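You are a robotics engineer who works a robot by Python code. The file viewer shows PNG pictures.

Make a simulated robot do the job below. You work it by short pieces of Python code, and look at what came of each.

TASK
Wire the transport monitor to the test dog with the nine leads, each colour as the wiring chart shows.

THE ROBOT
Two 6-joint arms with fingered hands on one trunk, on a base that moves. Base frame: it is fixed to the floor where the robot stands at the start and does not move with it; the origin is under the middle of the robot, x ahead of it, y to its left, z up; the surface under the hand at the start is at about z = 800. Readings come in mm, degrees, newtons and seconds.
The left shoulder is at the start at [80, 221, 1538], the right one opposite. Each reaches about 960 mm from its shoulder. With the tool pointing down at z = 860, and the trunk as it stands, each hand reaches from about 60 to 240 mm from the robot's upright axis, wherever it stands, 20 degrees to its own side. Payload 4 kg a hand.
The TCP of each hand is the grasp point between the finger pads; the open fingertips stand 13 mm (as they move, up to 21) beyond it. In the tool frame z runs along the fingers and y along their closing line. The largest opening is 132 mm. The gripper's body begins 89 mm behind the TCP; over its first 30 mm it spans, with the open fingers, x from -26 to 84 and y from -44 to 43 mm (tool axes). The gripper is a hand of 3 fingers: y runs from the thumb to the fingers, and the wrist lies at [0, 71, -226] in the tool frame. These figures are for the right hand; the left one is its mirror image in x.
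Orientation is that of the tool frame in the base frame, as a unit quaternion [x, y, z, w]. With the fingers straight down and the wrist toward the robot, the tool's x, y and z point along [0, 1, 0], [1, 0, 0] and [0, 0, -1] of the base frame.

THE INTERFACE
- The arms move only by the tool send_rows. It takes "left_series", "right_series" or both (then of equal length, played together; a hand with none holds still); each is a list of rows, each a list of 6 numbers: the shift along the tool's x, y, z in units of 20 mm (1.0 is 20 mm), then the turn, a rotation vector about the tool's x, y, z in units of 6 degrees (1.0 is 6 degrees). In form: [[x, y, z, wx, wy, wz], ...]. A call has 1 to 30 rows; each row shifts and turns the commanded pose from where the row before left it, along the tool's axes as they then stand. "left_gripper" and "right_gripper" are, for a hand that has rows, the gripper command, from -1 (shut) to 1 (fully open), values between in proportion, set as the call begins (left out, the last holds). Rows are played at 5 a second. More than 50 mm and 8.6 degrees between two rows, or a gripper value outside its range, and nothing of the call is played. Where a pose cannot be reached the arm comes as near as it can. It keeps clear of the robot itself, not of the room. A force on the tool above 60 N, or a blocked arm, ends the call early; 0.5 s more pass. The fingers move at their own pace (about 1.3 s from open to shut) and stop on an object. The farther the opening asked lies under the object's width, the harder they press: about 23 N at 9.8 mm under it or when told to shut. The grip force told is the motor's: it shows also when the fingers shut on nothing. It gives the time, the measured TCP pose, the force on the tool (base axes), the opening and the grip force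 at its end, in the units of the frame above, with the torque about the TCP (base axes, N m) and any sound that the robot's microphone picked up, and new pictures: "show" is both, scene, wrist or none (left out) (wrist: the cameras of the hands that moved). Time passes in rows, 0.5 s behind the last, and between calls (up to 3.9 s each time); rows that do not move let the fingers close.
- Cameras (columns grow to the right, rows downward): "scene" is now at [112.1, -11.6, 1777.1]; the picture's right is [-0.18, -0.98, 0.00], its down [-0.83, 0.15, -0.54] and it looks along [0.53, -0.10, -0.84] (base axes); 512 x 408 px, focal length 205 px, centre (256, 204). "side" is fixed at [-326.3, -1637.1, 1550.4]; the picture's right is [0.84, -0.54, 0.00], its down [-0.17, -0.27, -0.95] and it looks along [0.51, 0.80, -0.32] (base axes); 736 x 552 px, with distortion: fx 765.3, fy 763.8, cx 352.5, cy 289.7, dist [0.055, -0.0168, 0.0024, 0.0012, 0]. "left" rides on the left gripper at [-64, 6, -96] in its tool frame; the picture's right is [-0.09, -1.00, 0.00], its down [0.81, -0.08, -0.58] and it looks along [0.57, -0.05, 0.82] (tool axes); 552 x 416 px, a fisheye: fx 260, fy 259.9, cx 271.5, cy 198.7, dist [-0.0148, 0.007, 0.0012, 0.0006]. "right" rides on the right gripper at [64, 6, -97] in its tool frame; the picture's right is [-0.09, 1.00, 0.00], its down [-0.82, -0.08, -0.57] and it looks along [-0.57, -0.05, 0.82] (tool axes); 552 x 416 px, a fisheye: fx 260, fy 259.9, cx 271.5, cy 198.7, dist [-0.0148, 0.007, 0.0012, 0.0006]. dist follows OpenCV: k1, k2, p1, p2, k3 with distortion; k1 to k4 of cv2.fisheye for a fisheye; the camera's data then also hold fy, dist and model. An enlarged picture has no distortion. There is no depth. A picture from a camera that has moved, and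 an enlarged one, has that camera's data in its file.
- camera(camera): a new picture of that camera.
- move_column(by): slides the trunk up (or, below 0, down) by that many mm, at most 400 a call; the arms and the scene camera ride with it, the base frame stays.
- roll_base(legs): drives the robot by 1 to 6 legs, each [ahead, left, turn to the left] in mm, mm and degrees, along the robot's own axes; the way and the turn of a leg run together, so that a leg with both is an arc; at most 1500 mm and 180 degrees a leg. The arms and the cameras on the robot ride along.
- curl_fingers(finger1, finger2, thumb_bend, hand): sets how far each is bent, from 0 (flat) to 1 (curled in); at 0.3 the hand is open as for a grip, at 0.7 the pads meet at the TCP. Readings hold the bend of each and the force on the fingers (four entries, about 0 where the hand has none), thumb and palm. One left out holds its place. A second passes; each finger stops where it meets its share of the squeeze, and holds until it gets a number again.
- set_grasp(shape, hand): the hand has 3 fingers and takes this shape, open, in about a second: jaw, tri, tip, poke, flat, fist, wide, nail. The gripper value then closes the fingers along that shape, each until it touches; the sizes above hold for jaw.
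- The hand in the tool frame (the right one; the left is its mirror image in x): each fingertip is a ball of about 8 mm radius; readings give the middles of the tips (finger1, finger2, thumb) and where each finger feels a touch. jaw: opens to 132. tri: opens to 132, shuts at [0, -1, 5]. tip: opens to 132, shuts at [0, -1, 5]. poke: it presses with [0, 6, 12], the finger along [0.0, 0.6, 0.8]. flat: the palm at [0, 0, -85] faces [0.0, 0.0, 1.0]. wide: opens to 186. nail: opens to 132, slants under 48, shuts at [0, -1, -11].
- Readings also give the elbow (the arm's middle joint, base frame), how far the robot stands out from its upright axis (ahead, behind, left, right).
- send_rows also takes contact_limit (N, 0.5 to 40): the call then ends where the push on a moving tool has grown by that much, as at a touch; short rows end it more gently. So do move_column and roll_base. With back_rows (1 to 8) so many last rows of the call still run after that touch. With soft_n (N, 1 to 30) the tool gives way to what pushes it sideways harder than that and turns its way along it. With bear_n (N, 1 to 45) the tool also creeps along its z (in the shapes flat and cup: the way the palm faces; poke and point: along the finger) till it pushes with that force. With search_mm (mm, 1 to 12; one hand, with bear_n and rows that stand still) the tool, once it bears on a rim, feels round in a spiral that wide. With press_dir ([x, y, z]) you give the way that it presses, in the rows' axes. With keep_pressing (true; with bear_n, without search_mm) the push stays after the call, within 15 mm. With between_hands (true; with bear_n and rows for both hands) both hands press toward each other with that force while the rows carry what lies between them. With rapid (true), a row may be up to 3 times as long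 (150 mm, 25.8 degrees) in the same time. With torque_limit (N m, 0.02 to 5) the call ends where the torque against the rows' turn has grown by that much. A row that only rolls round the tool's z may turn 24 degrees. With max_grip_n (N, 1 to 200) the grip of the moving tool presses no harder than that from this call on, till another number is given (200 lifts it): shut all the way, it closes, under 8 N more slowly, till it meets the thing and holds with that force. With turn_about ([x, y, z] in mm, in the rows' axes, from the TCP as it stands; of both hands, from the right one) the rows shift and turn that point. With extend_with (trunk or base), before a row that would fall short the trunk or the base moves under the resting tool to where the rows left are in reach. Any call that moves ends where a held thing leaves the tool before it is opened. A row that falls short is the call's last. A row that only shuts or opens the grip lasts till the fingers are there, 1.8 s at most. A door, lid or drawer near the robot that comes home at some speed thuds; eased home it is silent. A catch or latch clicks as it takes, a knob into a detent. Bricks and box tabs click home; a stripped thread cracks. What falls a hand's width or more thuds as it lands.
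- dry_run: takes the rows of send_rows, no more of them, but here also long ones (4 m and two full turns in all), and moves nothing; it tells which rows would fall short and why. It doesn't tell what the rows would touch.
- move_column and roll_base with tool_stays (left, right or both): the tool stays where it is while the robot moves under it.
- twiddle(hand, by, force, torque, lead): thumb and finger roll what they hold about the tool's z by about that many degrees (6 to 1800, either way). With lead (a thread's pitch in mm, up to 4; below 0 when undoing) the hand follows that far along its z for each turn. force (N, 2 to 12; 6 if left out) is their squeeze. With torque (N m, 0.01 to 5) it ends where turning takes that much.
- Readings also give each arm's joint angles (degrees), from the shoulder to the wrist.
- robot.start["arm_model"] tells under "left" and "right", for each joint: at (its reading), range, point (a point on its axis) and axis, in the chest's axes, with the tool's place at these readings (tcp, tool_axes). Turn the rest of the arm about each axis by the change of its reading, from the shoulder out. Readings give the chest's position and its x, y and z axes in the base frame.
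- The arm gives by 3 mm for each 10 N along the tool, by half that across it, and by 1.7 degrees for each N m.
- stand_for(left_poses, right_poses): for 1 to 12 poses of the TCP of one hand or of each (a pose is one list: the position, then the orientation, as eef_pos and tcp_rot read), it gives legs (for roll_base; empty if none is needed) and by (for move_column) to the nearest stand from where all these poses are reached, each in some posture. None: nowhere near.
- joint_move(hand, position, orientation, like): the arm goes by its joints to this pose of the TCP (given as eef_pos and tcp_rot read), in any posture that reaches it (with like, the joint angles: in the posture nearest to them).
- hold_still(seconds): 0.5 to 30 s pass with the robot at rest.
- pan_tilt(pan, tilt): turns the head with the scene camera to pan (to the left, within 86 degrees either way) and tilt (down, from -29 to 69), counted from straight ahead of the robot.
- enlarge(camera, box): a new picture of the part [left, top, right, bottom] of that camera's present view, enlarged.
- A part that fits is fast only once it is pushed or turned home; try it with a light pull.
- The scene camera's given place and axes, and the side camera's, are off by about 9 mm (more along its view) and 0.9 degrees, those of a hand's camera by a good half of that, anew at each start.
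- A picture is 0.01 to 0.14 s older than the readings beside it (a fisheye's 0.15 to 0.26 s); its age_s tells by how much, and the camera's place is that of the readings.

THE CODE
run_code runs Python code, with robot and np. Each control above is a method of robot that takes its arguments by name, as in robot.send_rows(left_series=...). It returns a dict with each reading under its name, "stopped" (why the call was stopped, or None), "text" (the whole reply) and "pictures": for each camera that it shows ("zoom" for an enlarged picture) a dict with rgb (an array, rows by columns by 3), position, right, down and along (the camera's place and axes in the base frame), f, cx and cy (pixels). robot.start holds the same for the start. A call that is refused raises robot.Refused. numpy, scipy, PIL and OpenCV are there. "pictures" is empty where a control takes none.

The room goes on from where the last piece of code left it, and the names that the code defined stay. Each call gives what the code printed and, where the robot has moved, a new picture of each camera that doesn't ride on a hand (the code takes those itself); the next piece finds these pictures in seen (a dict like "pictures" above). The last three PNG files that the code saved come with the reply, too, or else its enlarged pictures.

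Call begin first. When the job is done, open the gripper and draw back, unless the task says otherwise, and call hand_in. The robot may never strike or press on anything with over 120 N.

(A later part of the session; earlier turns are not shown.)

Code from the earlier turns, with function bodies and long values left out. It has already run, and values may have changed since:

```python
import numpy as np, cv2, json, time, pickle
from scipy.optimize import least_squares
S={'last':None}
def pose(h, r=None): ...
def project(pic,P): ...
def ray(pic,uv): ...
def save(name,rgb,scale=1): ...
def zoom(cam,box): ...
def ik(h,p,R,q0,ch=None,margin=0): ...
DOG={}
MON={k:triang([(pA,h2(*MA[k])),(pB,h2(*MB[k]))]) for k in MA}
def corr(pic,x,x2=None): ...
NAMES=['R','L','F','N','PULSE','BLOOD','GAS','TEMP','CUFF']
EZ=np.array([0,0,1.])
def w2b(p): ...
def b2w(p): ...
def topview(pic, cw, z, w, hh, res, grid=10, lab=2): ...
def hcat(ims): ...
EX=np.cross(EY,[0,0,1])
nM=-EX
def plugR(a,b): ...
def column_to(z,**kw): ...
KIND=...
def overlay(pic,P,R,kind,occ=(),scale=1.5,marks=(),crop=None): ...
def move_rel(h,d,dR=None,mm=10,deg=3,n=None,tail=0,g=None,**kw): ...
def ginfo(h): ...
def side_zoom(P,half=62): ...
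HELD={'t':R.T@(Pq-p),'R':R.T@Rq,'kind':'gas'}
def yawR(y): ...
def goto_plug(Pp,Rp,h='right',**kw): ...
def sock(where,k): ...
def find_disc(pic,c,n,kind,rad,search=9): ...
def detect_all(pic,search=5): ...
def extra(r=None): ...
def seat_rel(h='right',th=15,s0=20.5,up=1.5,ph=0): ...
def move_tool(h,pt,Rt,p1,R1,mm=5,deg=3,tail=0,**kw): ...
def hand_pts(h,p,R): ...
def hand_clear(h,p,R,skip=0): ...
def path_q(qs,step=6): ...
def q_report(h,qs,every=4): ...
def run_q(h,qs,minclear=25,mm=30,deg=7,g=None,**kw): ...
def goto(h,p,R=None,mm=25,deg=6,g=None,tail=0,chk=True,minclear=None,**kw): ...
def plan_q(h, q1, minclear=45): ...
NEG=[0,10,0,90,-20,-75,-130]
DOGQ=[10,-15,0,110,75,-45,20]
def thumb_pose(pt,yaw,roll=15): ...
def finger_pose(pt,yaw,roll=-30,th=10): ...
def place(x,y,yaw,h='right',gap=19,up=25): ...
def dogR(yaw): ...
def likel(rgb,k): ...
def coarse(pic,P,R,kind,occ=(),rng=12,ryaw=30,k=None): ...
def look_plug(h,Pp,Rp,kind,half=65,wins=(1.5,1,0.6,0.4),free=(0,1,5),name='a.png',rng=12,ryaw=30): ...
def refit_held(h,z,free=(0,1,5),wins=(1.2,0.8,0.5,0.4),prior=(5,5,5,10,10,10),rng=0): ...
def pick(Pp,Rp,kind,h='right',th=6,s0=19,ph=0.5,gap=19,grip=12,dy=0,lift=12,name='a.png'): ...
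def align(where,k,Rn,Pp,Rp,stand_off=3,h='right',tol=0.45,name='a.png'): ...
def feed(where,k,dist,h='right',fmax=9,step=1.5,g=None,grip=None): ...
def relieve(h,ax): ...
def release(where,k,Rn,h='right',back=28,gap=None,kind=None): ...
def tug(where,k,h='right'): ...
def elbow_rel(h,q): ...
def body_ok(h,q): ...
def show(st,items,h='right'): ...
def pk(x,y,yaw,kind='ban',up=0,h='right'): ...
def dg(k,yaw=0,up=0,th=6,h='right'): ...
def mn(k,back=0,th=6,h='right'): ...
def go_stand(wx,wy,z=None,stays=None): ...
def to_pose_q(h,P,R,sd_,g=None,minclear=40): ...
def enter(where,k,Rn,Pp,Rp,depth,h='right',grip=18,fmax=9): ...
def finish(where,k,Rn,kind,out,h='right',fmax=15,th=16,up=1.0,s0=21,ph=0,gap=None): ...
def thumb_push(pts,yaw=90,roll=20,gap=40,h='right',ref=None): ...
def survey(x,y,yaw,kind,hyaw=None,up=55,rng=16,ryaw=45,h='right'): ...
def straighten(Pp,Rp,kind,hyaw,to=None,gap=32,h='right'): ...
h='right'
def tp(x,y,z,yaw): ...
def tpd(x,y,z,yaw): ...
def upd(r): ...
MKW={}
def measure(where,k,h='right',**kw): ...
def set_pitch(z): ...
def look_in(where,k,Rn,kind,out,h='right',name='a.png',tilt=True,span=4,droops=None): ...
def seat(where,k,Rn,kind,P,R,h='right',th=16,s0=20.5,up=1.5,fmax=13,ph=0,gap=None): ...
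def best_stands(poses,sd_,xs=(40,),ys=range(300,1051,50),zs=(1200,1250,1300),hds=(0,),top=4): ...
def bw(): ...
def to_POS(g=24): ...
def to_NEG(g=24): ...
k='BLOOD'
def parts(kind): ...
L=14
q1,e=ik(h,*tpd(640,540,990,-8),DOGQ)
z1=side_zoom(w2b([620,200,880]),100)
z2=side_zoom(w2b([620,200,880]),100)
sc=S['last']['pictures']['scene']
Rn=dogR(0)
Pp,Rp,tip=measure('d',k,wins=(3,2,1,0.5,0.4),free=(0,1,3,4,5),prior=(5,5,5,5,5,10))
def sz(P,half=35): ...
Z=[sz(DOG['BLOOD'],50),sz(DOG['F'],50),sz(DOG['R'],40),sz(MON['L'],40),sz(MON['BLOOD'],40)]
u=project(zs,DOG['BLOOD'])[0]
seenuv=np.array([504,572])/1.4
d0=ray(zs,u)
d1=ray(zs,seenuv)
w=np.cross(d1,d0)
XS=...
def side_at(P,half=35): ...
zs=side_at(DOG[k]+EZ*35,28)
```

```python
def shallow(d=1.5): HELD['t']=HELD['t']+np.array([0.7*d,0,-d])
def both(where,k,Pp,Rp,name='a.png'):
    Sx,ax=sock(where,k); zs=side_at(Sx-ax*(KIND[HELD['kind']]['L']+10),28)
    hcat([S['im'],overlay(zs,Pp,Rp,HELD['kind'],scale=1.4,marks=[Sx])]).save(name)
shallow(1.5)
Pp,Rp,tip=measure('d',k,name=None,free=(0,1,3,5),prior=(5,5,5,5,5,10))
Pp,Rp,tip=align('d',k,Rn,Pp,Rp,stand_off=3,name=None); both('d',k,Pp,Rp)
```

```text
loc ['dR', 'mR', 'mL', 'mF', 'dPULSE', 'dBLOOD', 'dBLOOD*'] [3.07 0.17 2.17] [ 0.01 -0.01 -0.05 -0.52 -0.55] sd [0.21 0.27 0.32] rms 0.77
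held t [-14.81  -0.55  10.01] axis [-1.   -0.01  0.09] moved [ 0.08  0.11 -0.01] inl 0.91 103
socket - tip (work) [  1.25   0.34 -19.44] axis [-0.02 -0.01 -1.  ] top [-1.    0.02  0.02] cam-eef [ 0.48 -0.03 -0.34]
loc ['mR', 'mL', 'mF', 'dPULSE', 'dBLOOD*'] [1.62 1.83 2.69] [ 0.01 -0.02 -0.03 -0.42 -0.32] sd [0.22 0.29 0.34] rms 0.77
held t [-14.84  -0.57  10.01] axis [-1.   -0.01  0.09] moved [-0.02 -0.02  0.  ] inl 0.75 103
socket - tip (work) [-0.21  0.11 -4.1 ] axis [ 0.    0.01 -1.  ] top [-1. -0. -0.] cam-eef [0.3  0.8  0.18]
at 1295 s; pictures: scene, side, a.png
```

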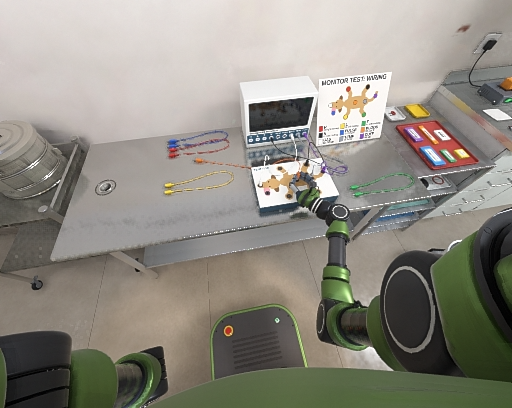

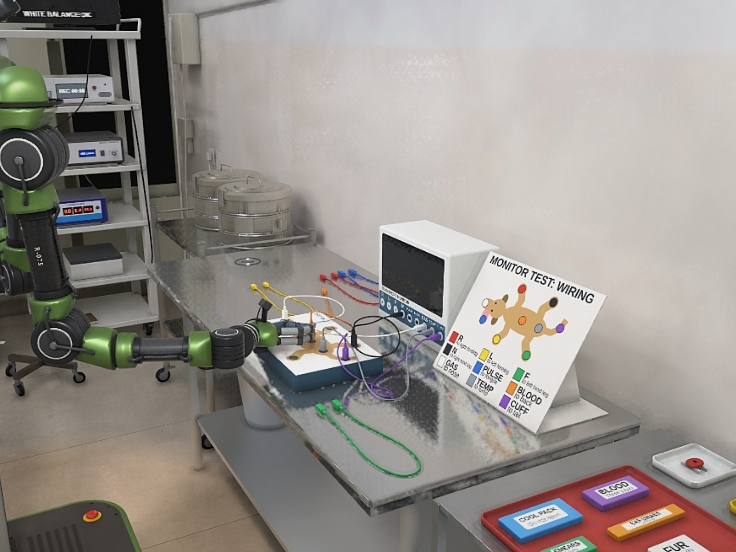

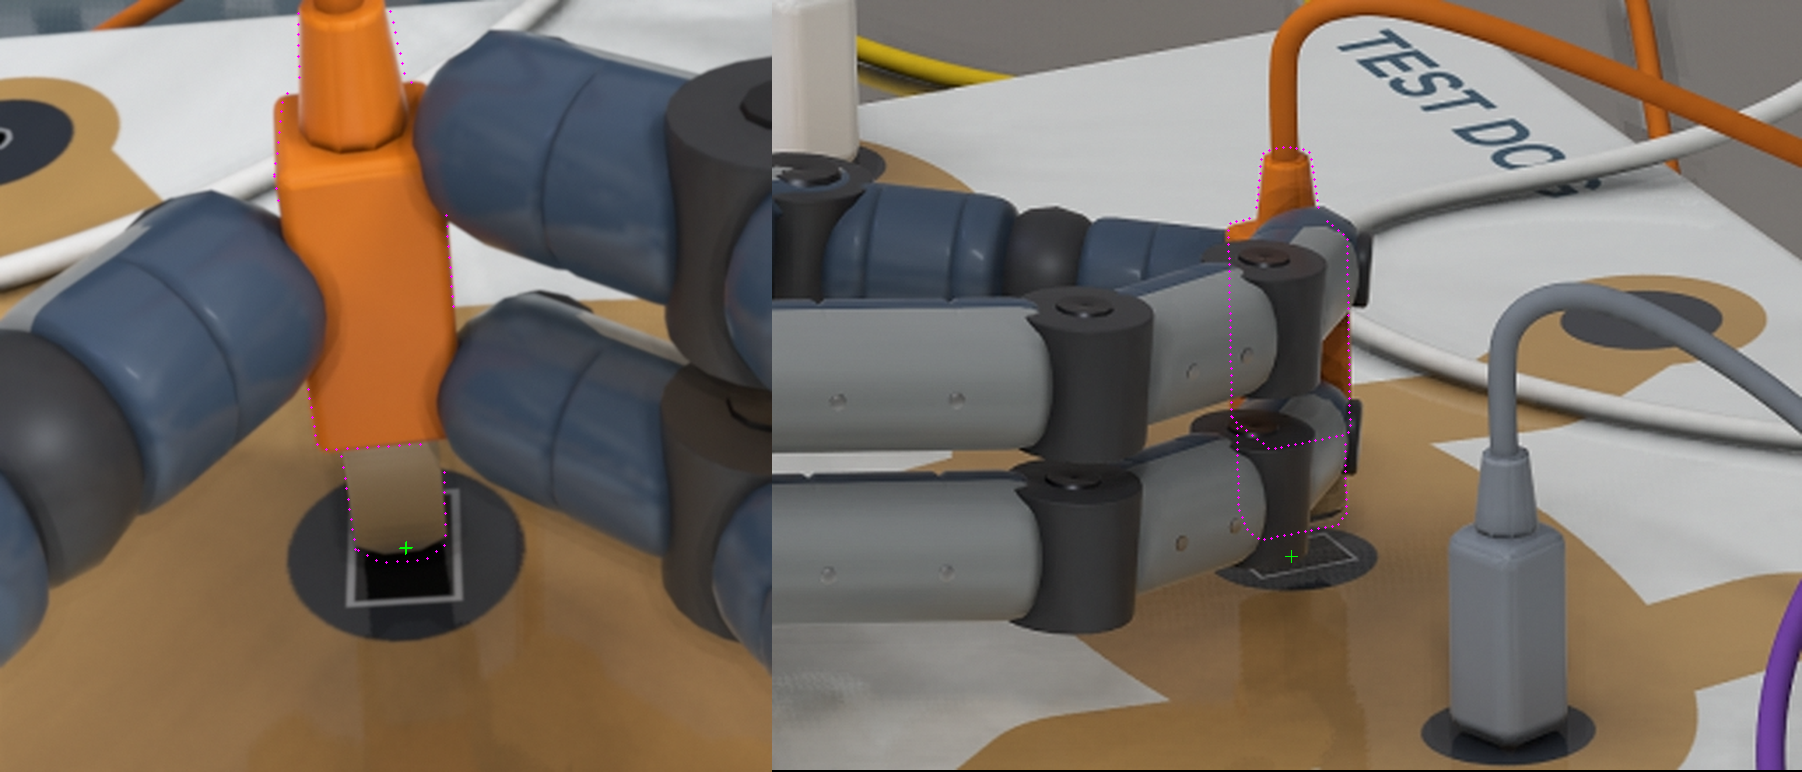

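```python
done,f=feed('d',k,11,fmax=4)
Pp,Rp,tip=measure('d',k,name=None); d=(tip-DOG[k])@-EZ; print('depth',d); both('d',k,Pp,Rp)
```

```text
feed (mm, axial N, side N) [(1.5, -0.1, 0.3), (3.0, -0.0, 0.3), (4.5, -0.5, 0.3), (6.0, 0.1, 0.1), (7.5, 0.5, 0.3), (9.0, 0.6, 0.6), (10.5, 3.5, 1.2), (11.0, 3.1, 1.1)]
loc ['dR', 'mR', 'mL', 'mF', 'dPULSE', 'dBLOOD*'] [2.27 1.79 2.52] [ 0.03  0.05 -0.05 -0.43 -0.58] sd [0.22 0.27 0.3 ] rms 0.82
held t [-14.77  -0.93  10.01] axis [-1.   -0.01  0.09] moved [ 0.07 -0.36 -0.  ] inl 0.81 99
socket - tip (work) [-0.72 -0.11  4.96] axis [ 0. -0. -1.] top [-1. -0. -0.] cam-eef [-0.58 -0.25 -0.07]
depth 4.964611550034647
at 1303 s; pictures: scene, side, a.png
```

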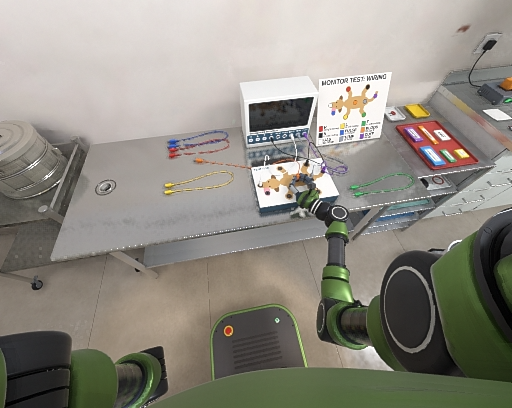

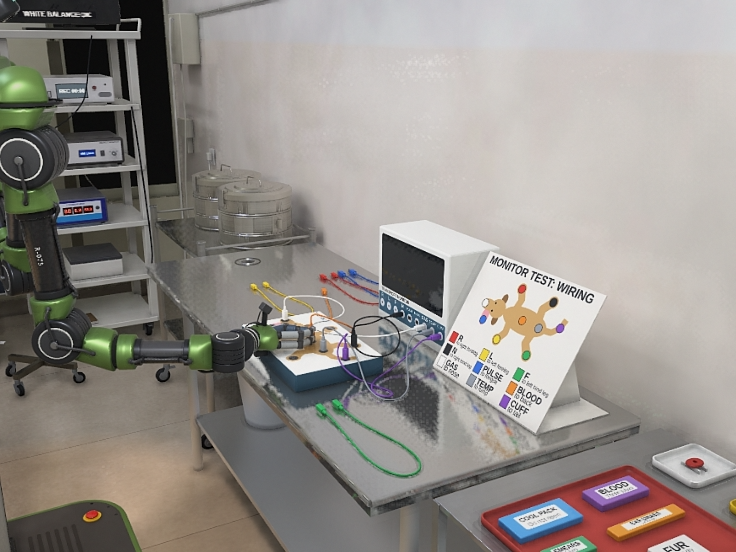

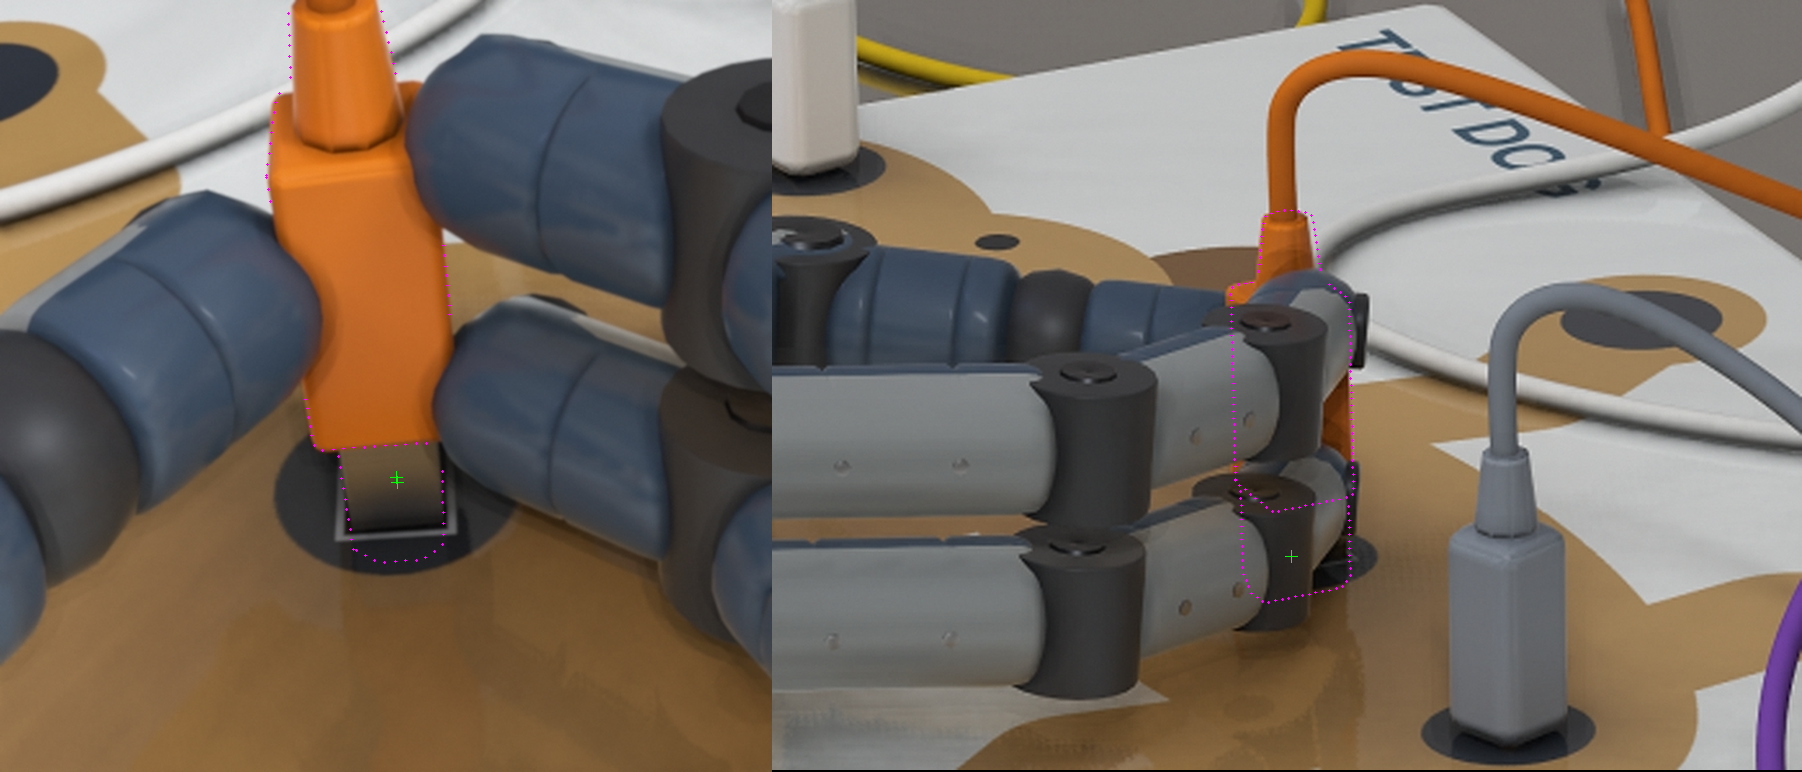

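```python
done,f=feed('d',k,2.6,fmax=7,step=1.3); ginfo(h)
out=finish('d',k,Rn,'rect',out=8,fmax=16)
```

```text
feed (mm, axial N, side N) [(1.3, 4.1, 1.4), (2.6, 4.1, 0.7)]
gap 10.8 gf 12.1 tips [[12.2, 11.0, 4.1], [-11.6, 10.9, 4.8], [0.2, -13.4, 3.2]] ff [5.7, 5.8, 0.0, 0.1, 11.7, 0.0] F [-0.71  0.18  4.09] T [0.02, -0.01, -0.04] p [ 514.79 -101.4   866.7 ] stop None [('right_touch', [[12.4, 5.9, 3.9], [-10.7, 4.7, 5.4], [0.1, -7.1, 2.4]])]
loc ['mL', 'mF', 'dPULSE', 'mPULSE', 'mBLOOD', 'dBLOOD*'] [2.8  1.3  2.87] [ 0.01 -0.01 -0.04 -0.49 -0.47] sd [0.23 0.32 0.34] rms 0.86
[(0, 0.82, 6.7)]
stands off 6.67 side 0.03 roll 0 droop 0 yaw 0.3 inl 0.82
loc ['dR', 'mR', 'mL', 'mF', 'dPULSE', 'mPULSE', 'mBLOOD', 'dBLOOD*'] [2.91 1.55 0.85] [ 0.01 -0.11  0.01 -0.43 -0.31] sd [0.19 0.28 0.33] rms 0.69
gap 19.6 gf 0.1 tips [[12.1, 16.1, 5.0], [-11.5, 17.0, 5.2], [0.2, -18.2, 4.2]] ff [0.0, 0.1, 0.0, 0.0, 0.0, 0.0] F [ 0.16 -0.09 -0.16] T [-0.02, -0.01, -0.03] p [517.62 -98.24 874.3 ] stop None []
gap 8.7 gf 14.0 tips [[11.9, 9.7, 4.6], [-11.8, 12.6, 4.8], [0.4, -11.3, 3.6]] ff [5.9, 7.0, 0.1, 0.0, 11.4, 0.0] F [-0.18 -0.69  0.52] T [-0.07, -0.02, -0.01] p [517.21 -98.07 874.3 ] stop None [('right_touch', [[9.2, 5.2, 5.3], [-12.3, 7.2, 5.3], [-0.2, -4.6, 3.3]])]
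NOTE ['heard: snap']
feed (mm, axial N, side N) [(1.5, 3.6, 1.0), (3.0, 5.2, 1.1), (4.5, 7.0, 0.7), (6.0, 8.6, 0.9), (7.5, 10.1, 1.2), (9.0, 11.1, 1.6), (10.5, 9.5, 0.9), (12.0, 8.7, 1.8), (13.5, 10.7, 0.5), (15.0, 12.5, 0.7), (16.5, 15.6, 0.5), (18.0, 18.4, 0.9)]
gap 9.3 gf 20.1 tips [[11.0, 9.7, 3.7], [-11.8, 12.6, 4.8], [0.4, -11.3, 3.6]] ff [13.4, 9.8, 0.0, 0.1, 21.1, 0.1] F [-0.1   0.93 18.42] T [-0.03, -0.06, 0.0] p [519.13 -98.21 866.9 ] stop None [('right_touch', [[9.1, 5.6, 3.8], [-11.1, 7.2, 6.0], [0.0, -4.6, 3.0]])]
loc ['mR', 'mL', 'mF', 'dPULSE', 'mPULSE', 'mBLOOD', 'dBLOOD*'] [ 1.92 -0.09  2.12] [-0.04 -0.1   0.01 -0.47 -0.39] sd [0.21 0.31 0.37] rms 0.64
[(0, 0.67, -0.1)]
stands off -0.14 side 0.38 roll 2 droop 0 yaw 0.8 inl 0.67
sounds [(1325.9, ['heard: snap'])]
at 1338 s; pictures: scene, side, a.png
```

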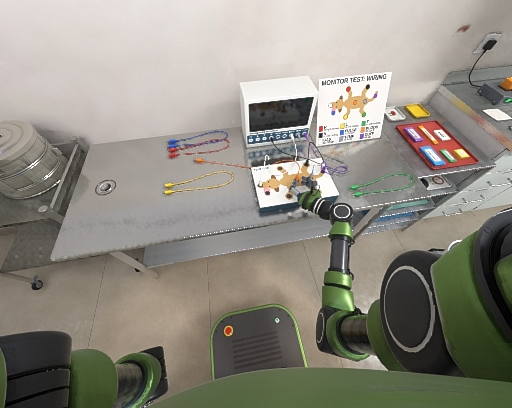

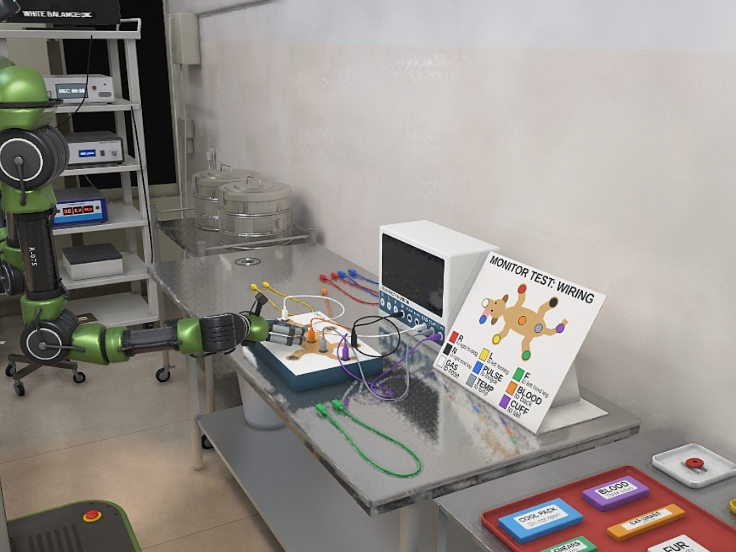

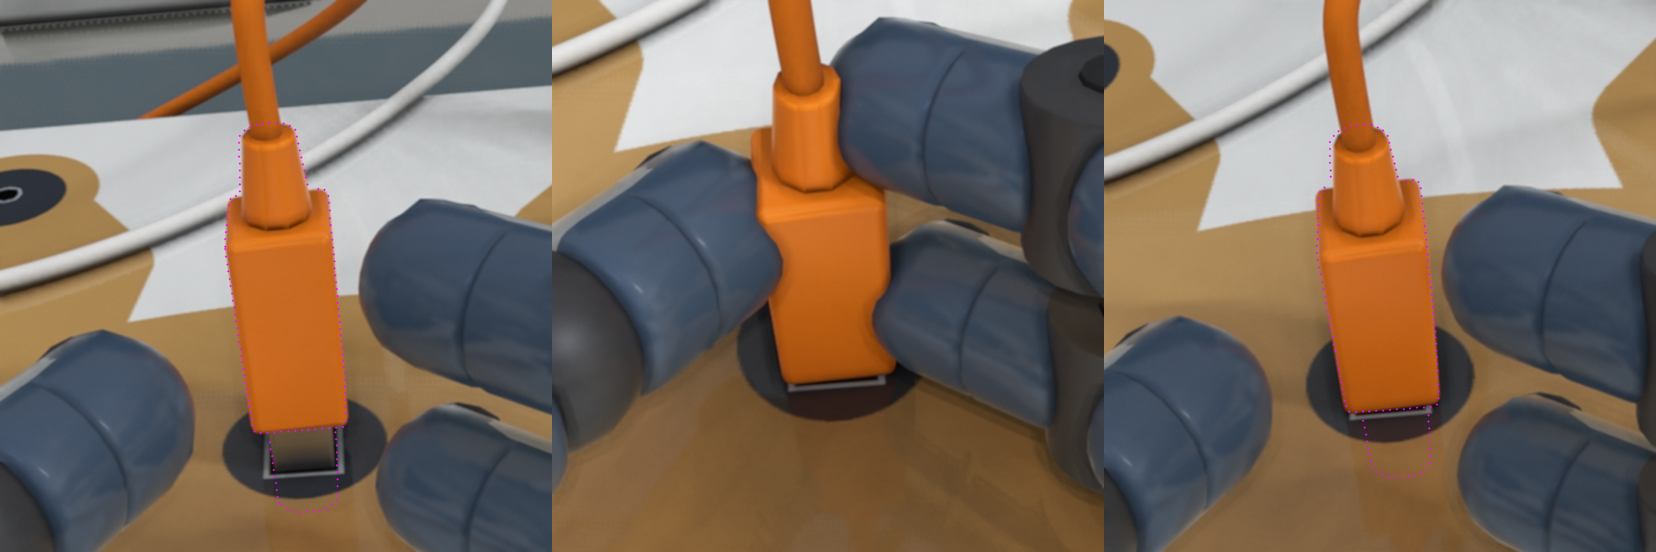

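```python
def leave_dog(Rn): move_rel(h,Rn[:,2]*35+EZ*10,mm=8); move_rel(h,Rn[:,2]*10+EZ*100,mm=15,tail=1)
leave_dog(Rn); to_NEG()
best_stands([pk(765,350,70,'rect'),pk(765,350,70,'rect',up=60)],NEG,xs=(45,),ys=range(100,700,50),top=3)
zs=side_at(w2b([650,50,860]),90); save('b.png',zs['rgb'],1.4)
sc=robot.camera(camera='scene')['pictures']['scene']; topview(sc,(660,200),802,800,600,0.8,50,2).save('c.png')
```

```text
plan clear 128
q [ -33.3   24.6    0.   120.1  -20.2 -108.1 -152.2] min clear 125
    (36, 120, 45, 300, 1250, 0, array([ -24.,   41.,   62.,  -24.,  -72., -132.]))
    (34, 156, 45, 350, 1300, 0, array([ -20.,   37.,   62.,  -22.,  -66., -135.]))
    (32, 91, 45, 250, 1200, 0, array([ -28.,   48.,   59.,  -26.,  -76., -130.]))
at 1353 s; pictures: scene, side, b.png, c.png
```

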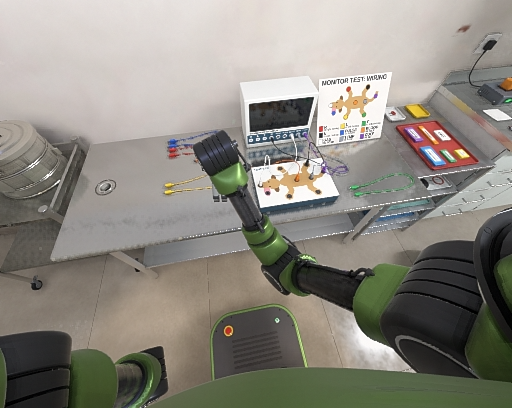

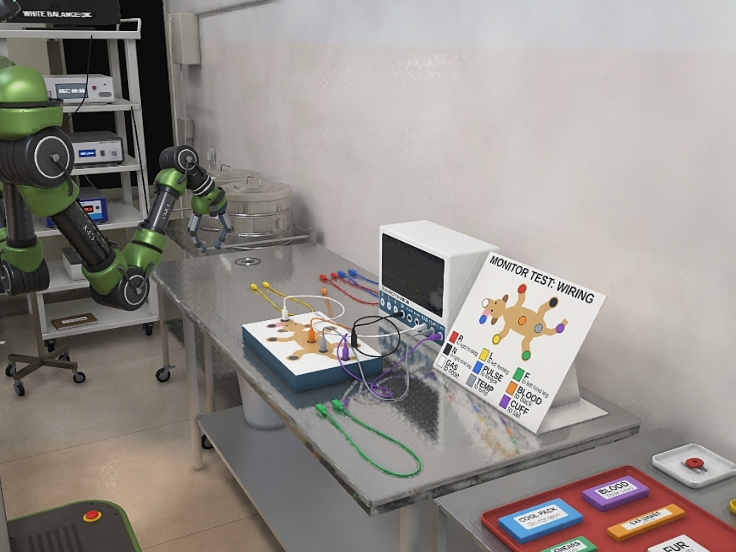

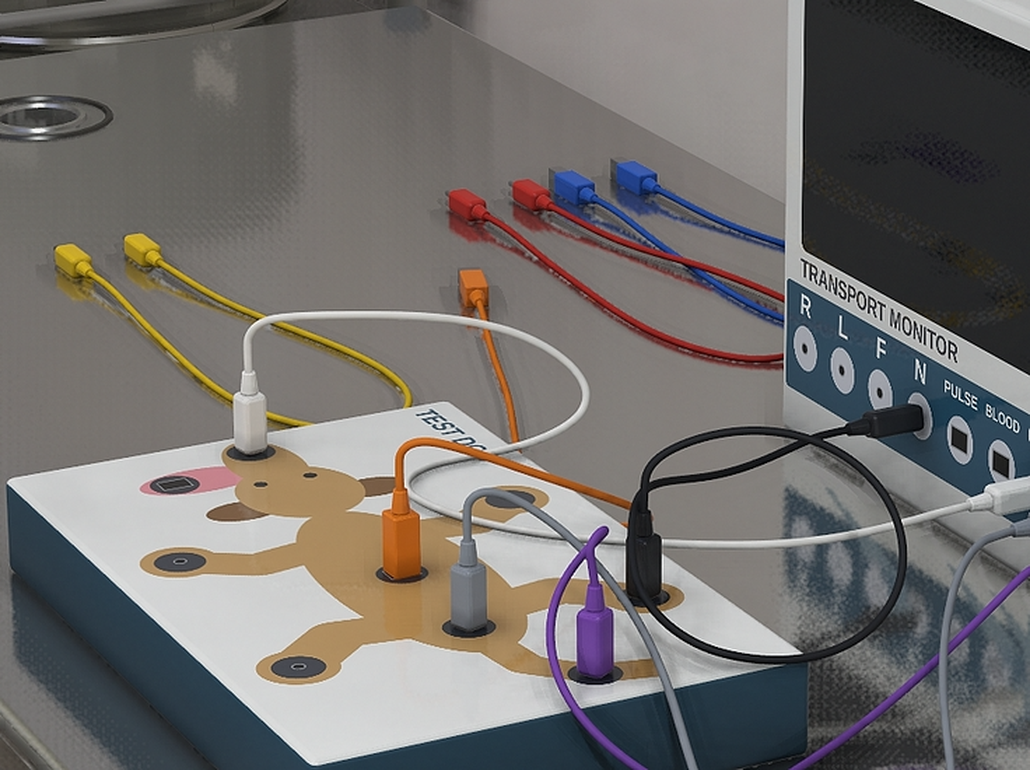

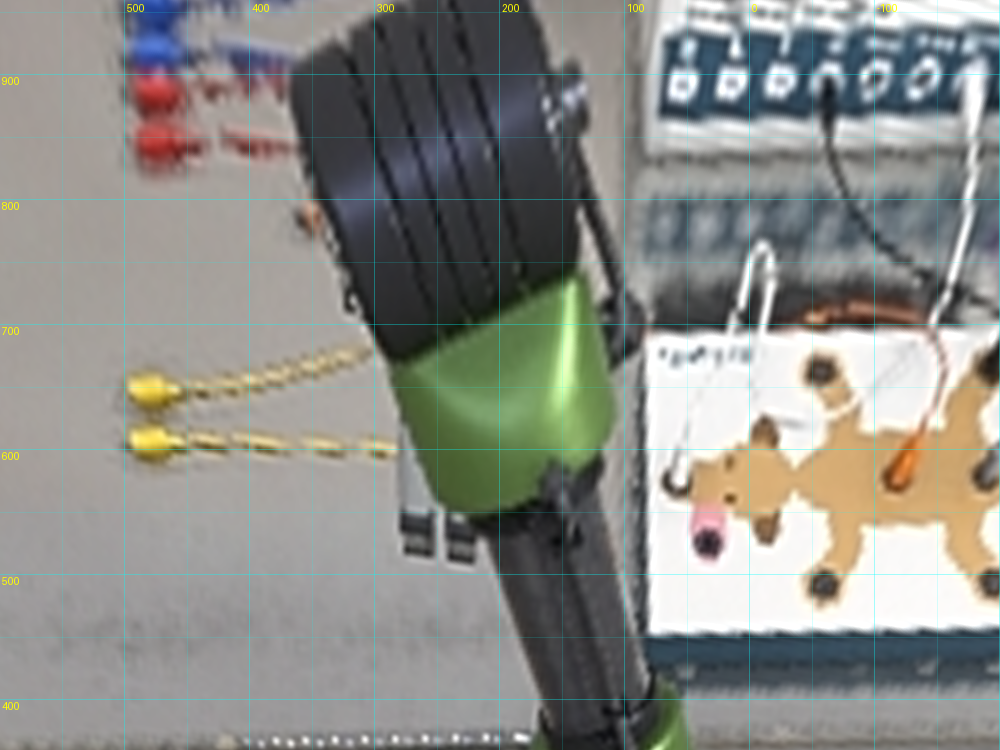

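```python
go_stand(45,330)
P,R=pk(700,340,70,'rect',up=130); goto(h,P,R); column_to(1290,tool_stays='right')
Pp,Rp=survey(763,350,70,'rect',up=55,rng=18,ryaw=24)
```

```text
base [81.5, 325.7, -4.8] None
chest [81.3, 324.9, 1290.0] None
plug [764.93 341.54 806.  ] yaw 71.5 score 0.79 inl 0.89 189 cam-eef [-0.5   0.31 -1.18]
at 1360 s; pictures: scene, side, a.png
```

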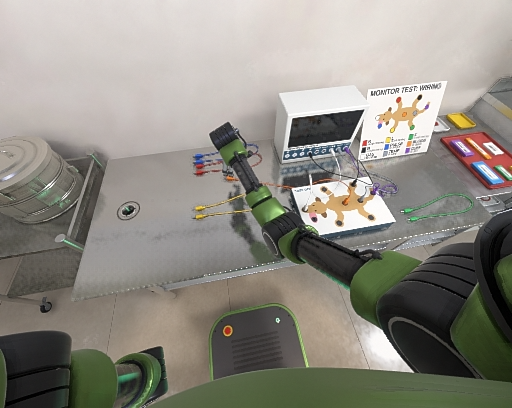

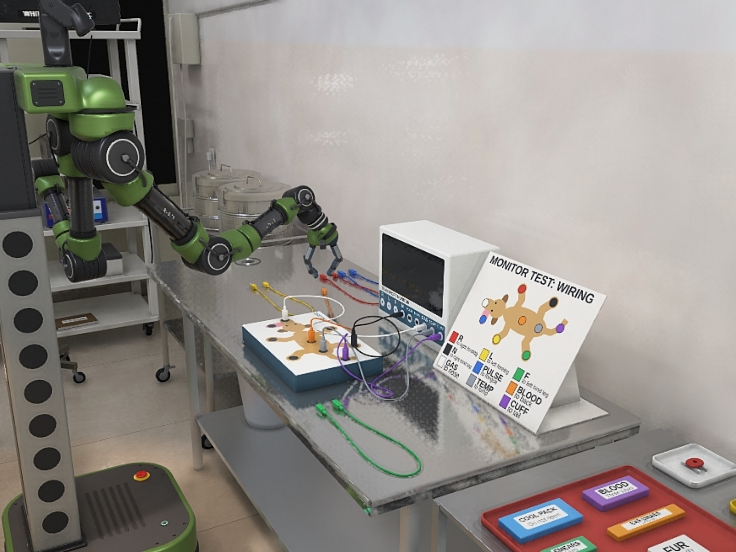

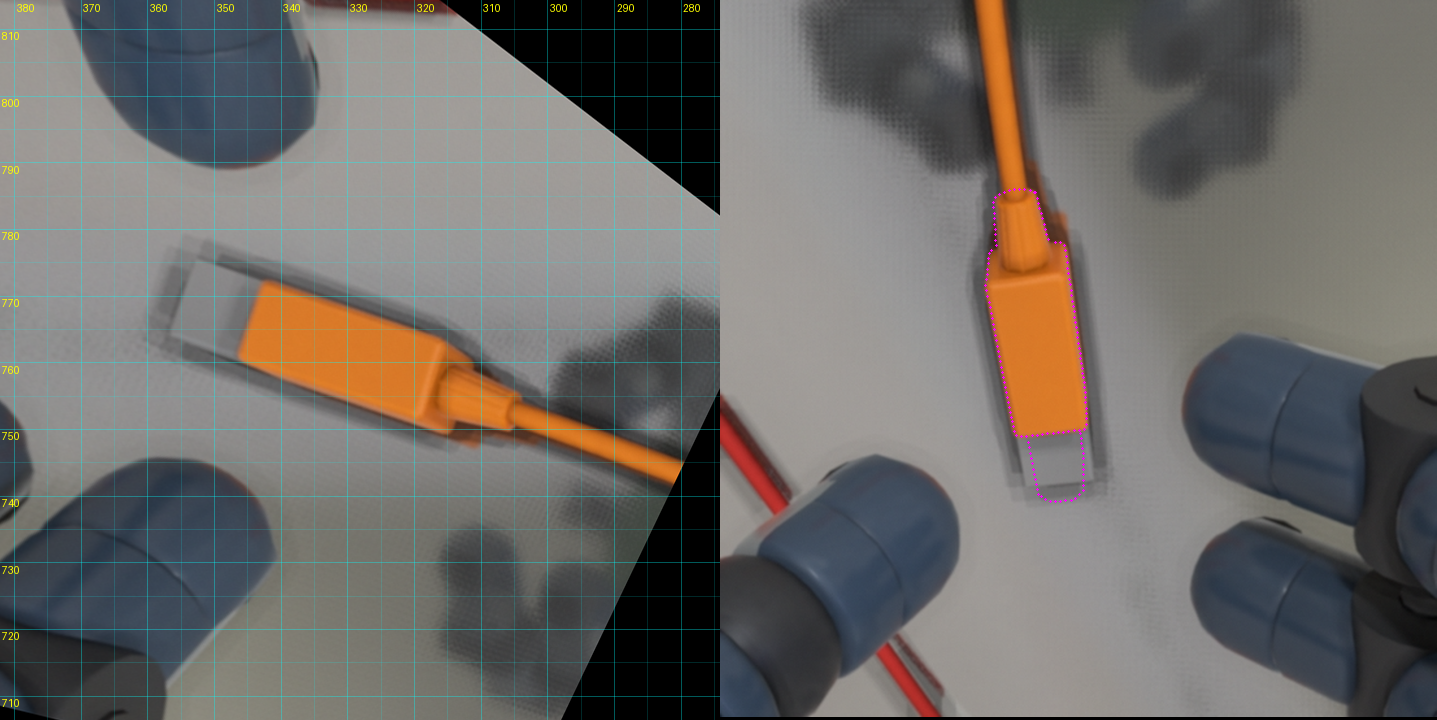

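```python
KIND['rect2'].update(L=13.6); KIND['rect'].update(L=13.6); L=13.6
pick(Pp,Rp,'rect2',s0=16,name='b.png')
goto_plug(w2b([745,310,880]),yawR(72),mm=12,deg=4)
goto_plug(w2b([640,230,950]),yawR(65),mm=15,deg=4)
column_to(1560); ginfo(h)
go_stand(30,-300); ginfo(h)
z1=side_at(w2b([600,-200,1000]),170)
b=bw(); print(b2w(pose(h)[0]))
goto_plug(w2b([640,-450,1150]),yawR(20),mm=15,deg=4); column_to(1350); ginfo(h)
z2=side_at(w2b([620,-250,900]),130)
hcat([z1['rgb'],z2['rgb']]).save('a.png')
```

```text
plug [765.19 341.23 806.  ] yaw 71.3 score 0.82 inl 0.87 185 cam-eef [-0.57  0.76 -0.2 ]
gap 18.8 gf 0.0 tips [[11.6, 17.6, 4.5], [-12.1, 17.4, 5.2], [-0.1, -18.2, 3.9]] ff [1.1, 0.0, 0.0, 0.0, 0.0, 0.1] F [ 0.43 -0.13  1.19] T [-0.03, 0.03, 0.0] p [759.41 324.92 816.8 ] stop None [('right_touch', [[16.2, 15.6, 15.1], None, None])]
gap 9.5 gf 12.3 tips [[11.8, 12.0, 5.7], [-11.4, 10.2, 4.9], [0.3, -13.1, 4.2]] ff [5.5, 6.2, 0.0, 0.1, 11.7, 0.1] F [-0.04  0.07  0.7 ] T [0.0, 0.01, -0.01] p [759.3  325.01 816.3 ] stop None [('right_touch', [[11.2, 6.7, 5.2], [-10.1, 5.2, 4.8], [-0.4, -7.5, 4.0]])]
held t [-16.21  -1.64  11.54] axis [-0.99 -0.06  0.1 ] moved [-0.87 -1.89  0.08] inl 0.74 110
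gap 9.5 gf 12.0 tips [[11.8, 12.0, 5.7], [-11.4, 10.2, 4.9], [0.3, -13.1, 4.2]] ff [5.4, 6.3, 0.1, 0.1, 11.8, 0.0] F [-0.28 -0.37 -0.01] T [0.01, 0.03, 0.0] p [760.72 324.84 827.4 ] stop None [('right_touch', [[10.7, 5.8, 4.6], [-11.0, 5.0, 4.8], [0.7, -7.3, 3.7]])]
held t [-16.22  -1.65  11.54] axis [-0.99 -0.06  0.1 ] moved [-0.01 -0.01  0.  ] inl 0.74 110
chest [81.8, 324.2, 1558.2] None
gap 9.6 gf 12.1 tips [[11.8, 12.0, 5.7], [-11.0, 10.3, 5.1], [0.3, -13.1, 4.2]] ff [4.8, 6.3, 0.0, 0.0, 11.3, 0.0] F [0.27 0.33 0.5 ] T [0.0, 0.04, 0.02] p [ 631.69  214.68 1229.  ] stop None [('right_touch', [[10.8, 5.6, 4.7], [-10.6, 4.6, 6.0], [0.4, -6.4, 3.3]])]
base [1.4, -300.1, -4.6] None
gap 9.6 gf 11.9 tips [[11.8, 12.0, 5.7], [-11.0, 10.3, 5.1], [0.3, -13.1, 4.2]] ff [5.1, 6.1, 0.0, 0.0, 11.1, 0.0] F [ 0.33 -0.37 -0.1 ] T [0.01, -0.01, 0.0] p [ 610.71 -415.19 1228.9 ] stop None [('right_touch', [[10.9, 6.1, 5.0], [-11.0, 5.4, 5.0], [-0.2, -6.8, 4.5]])]
[ 610.71 -415.19 1228.9 ]
chest [3.5, -301.4, 1351.5] None
gap 9.6 gf 12.0 tips [[11.8, 12.0, 5.7], [-11.0, 10.3, 5.1], [0.3, -13.1, 4.2]] ff [5.1, 6.0, 0.1, 0.1, 11.1, 0.1] F [ 0.04 -0.4   0.1 ] T [-0.01, 0.02, 0.0] p [ 624.38 -455.25  953.4 ] stop None [('right_touch', [[9.9, 5.8, 5.0], [-10.7, 4.9, 4.2], [-0.1, -7.5, 3.9]])]
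at 1388 s; pictures: scene, side, b.png, a.png
```

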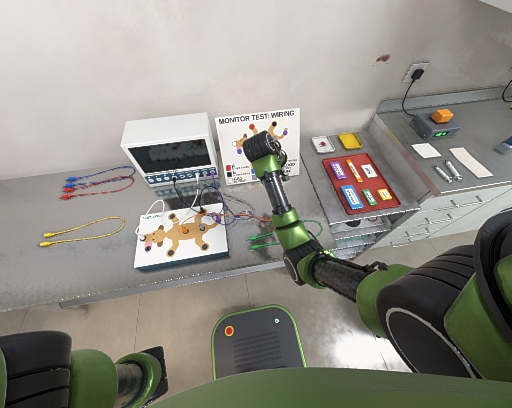

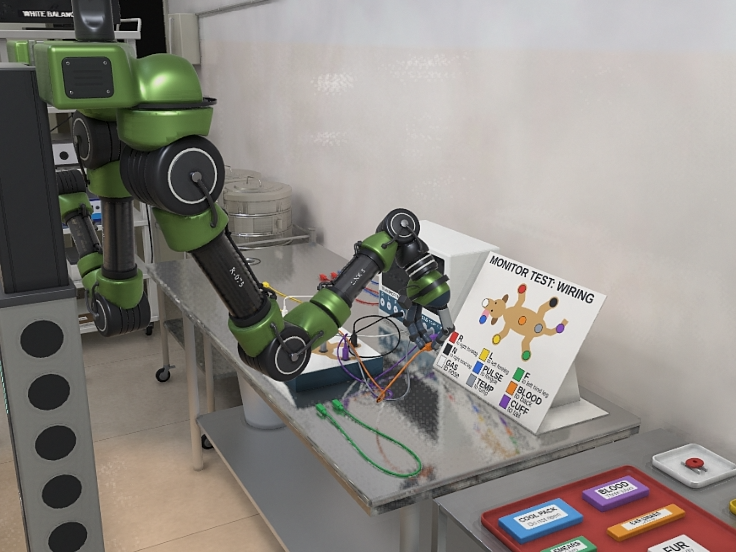

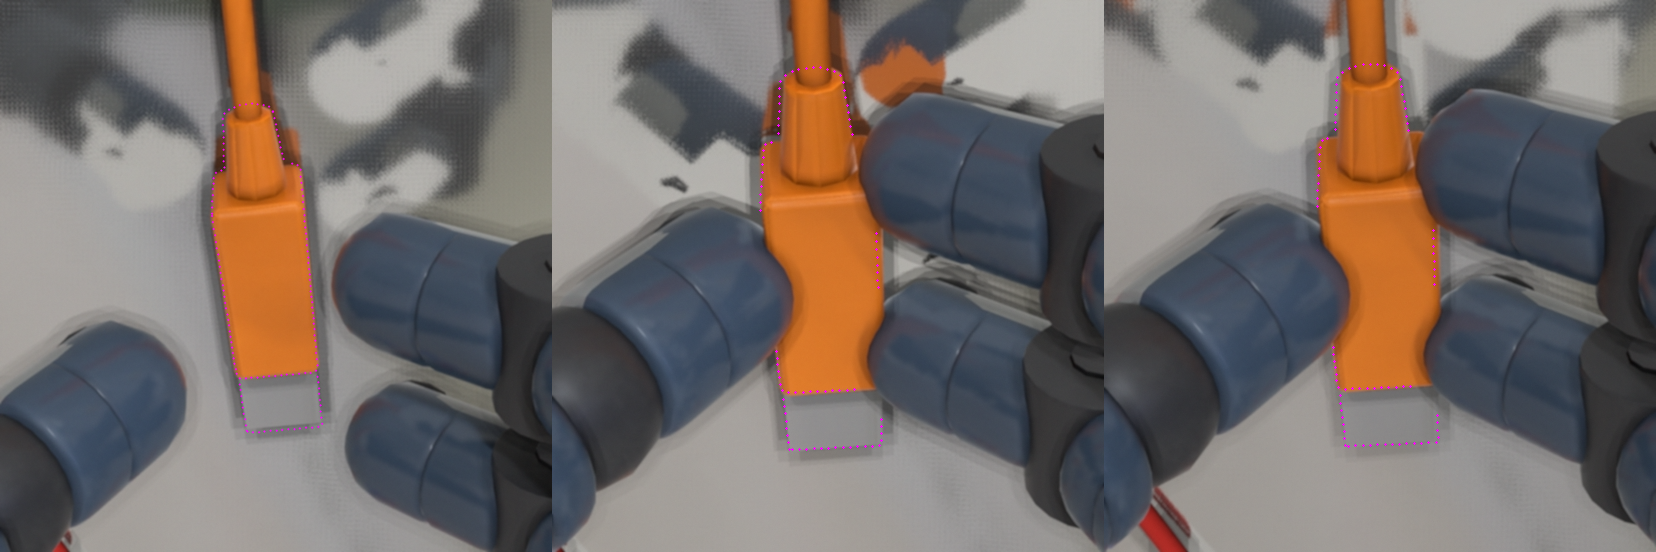

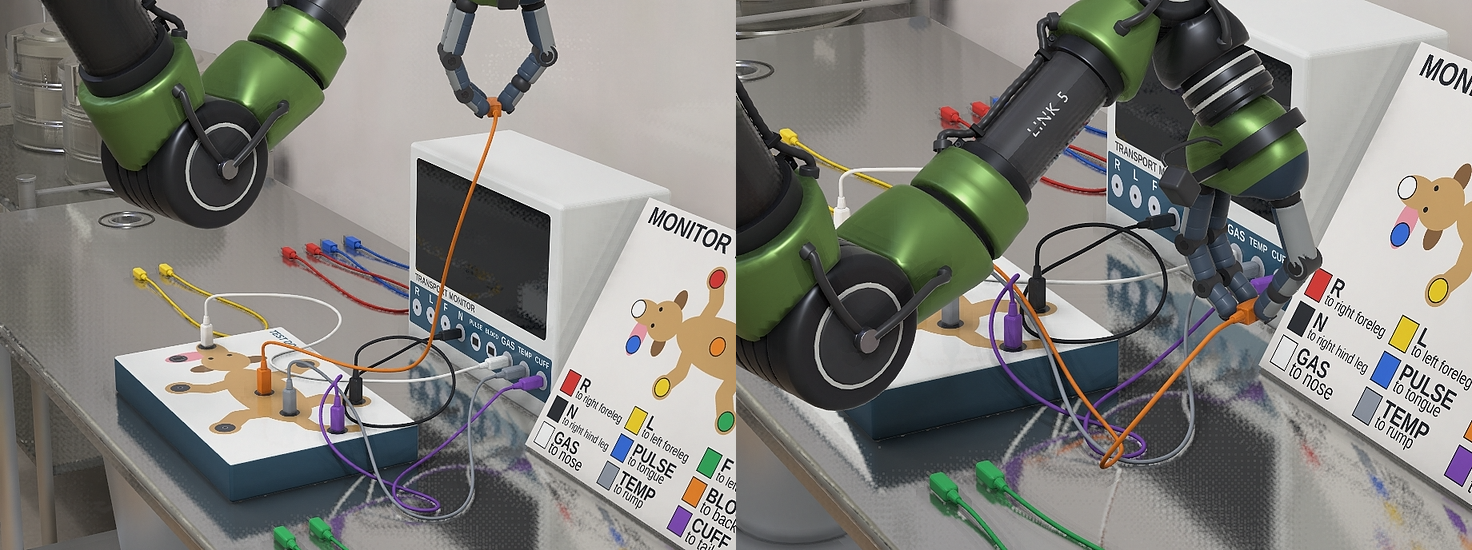

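```python
goto_plug(w2b([700,-400,935]),yawR(12),mm=15,deg=4)
go_stand(40,-100,stays='right')
goto_plug(w2b([755,-300,940]),yawR(5),mm=15,deg=4)
go_stand(40,130,stays='right')
goto_plug(w2b([768,-125,905]),yawR(0),mm=15,deg=4); ginfo(h)
column_to(1300,tool_stays='right')
Rn=plugR(EX,EZ); shallow(1.0)
goto_plug(MON[k]-EX*(L+18),Rn,mm=6,deg=3,tail=3); ginfo(h)
Pp,Rp,tip=measure('m',k,wins=(3,2,1,0.5,0.4),free=(0,1,3,5),prior=(5,5,5,5,5,10),name=None); both('m',k,Pp,Rp)
save('b.png',side_at(w2b([660,-200,880]),90)['rgb'],1.4)
```

```text
base [31.2, -102.7, -4.9] None
base [48.9, 122.0, -5.1] None
gap 9.3 gf 12.1 tips [[11.8, 12.0, 5.7], [-12.1, 11.2, 5.7], [0.3, -13.1, 4.2]] ff [5.0, 6.3, 0.0, 0.0, 11.5, 0.0] F [ 0.25 -0.58 -0.1 ] T [-0.02, 0.02, -0.01] p [ 751.28 -122.82  916.1 ] stop None [('right_touch', [[11.4, 5.6, 4.6], [-11.5, 5.6, 5.2], [0.1, -6.2, 4.7]])]
chest [54.6, 124.6, 1299.9] None
gap 9.3 gf 11.9 tips [[11.8, 12.0, 5.7], [-12.1, 11.2, 5.7], [0.3, -13.1, 4.2]] ff [5.3, 6.2, 0.0, 0.0, 11.5, 0.0] F [ 0.21  0.08 -0.31] T [-0.03, -0.02, 0.03] p [ 760.09 -119.13  857.1 ] stop None [('right_touch', [[10.4, 5.9, 5.6], [-12.0, 5.4, 4.3], [0.6, -6.7, 3.6]])]
loc ['mR', 'mL', 'mBLOOD', 'mBLOOD*'] [ 0.95 -0.71 -1.05] [-0.03  0.01 -0.04 -0.34 -0.42] sd [0.39 0.35 0.38] rms 0.49
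held t [-15.41  -1.97  10.53] axis [-0.99 -0.06  0.1 ] moved [ 0.11 -0.32 -0.01] inl 0.86 102
socket - tip (work) [17.44  2.48  2.22] axis [ 1.   -0.01  0.  ] top [0.   0.06 1.  ] cam-eef [ 0.56 -1.1  -0.52]
at 1408 s; pictures: scene, side, a.png, b.png
```

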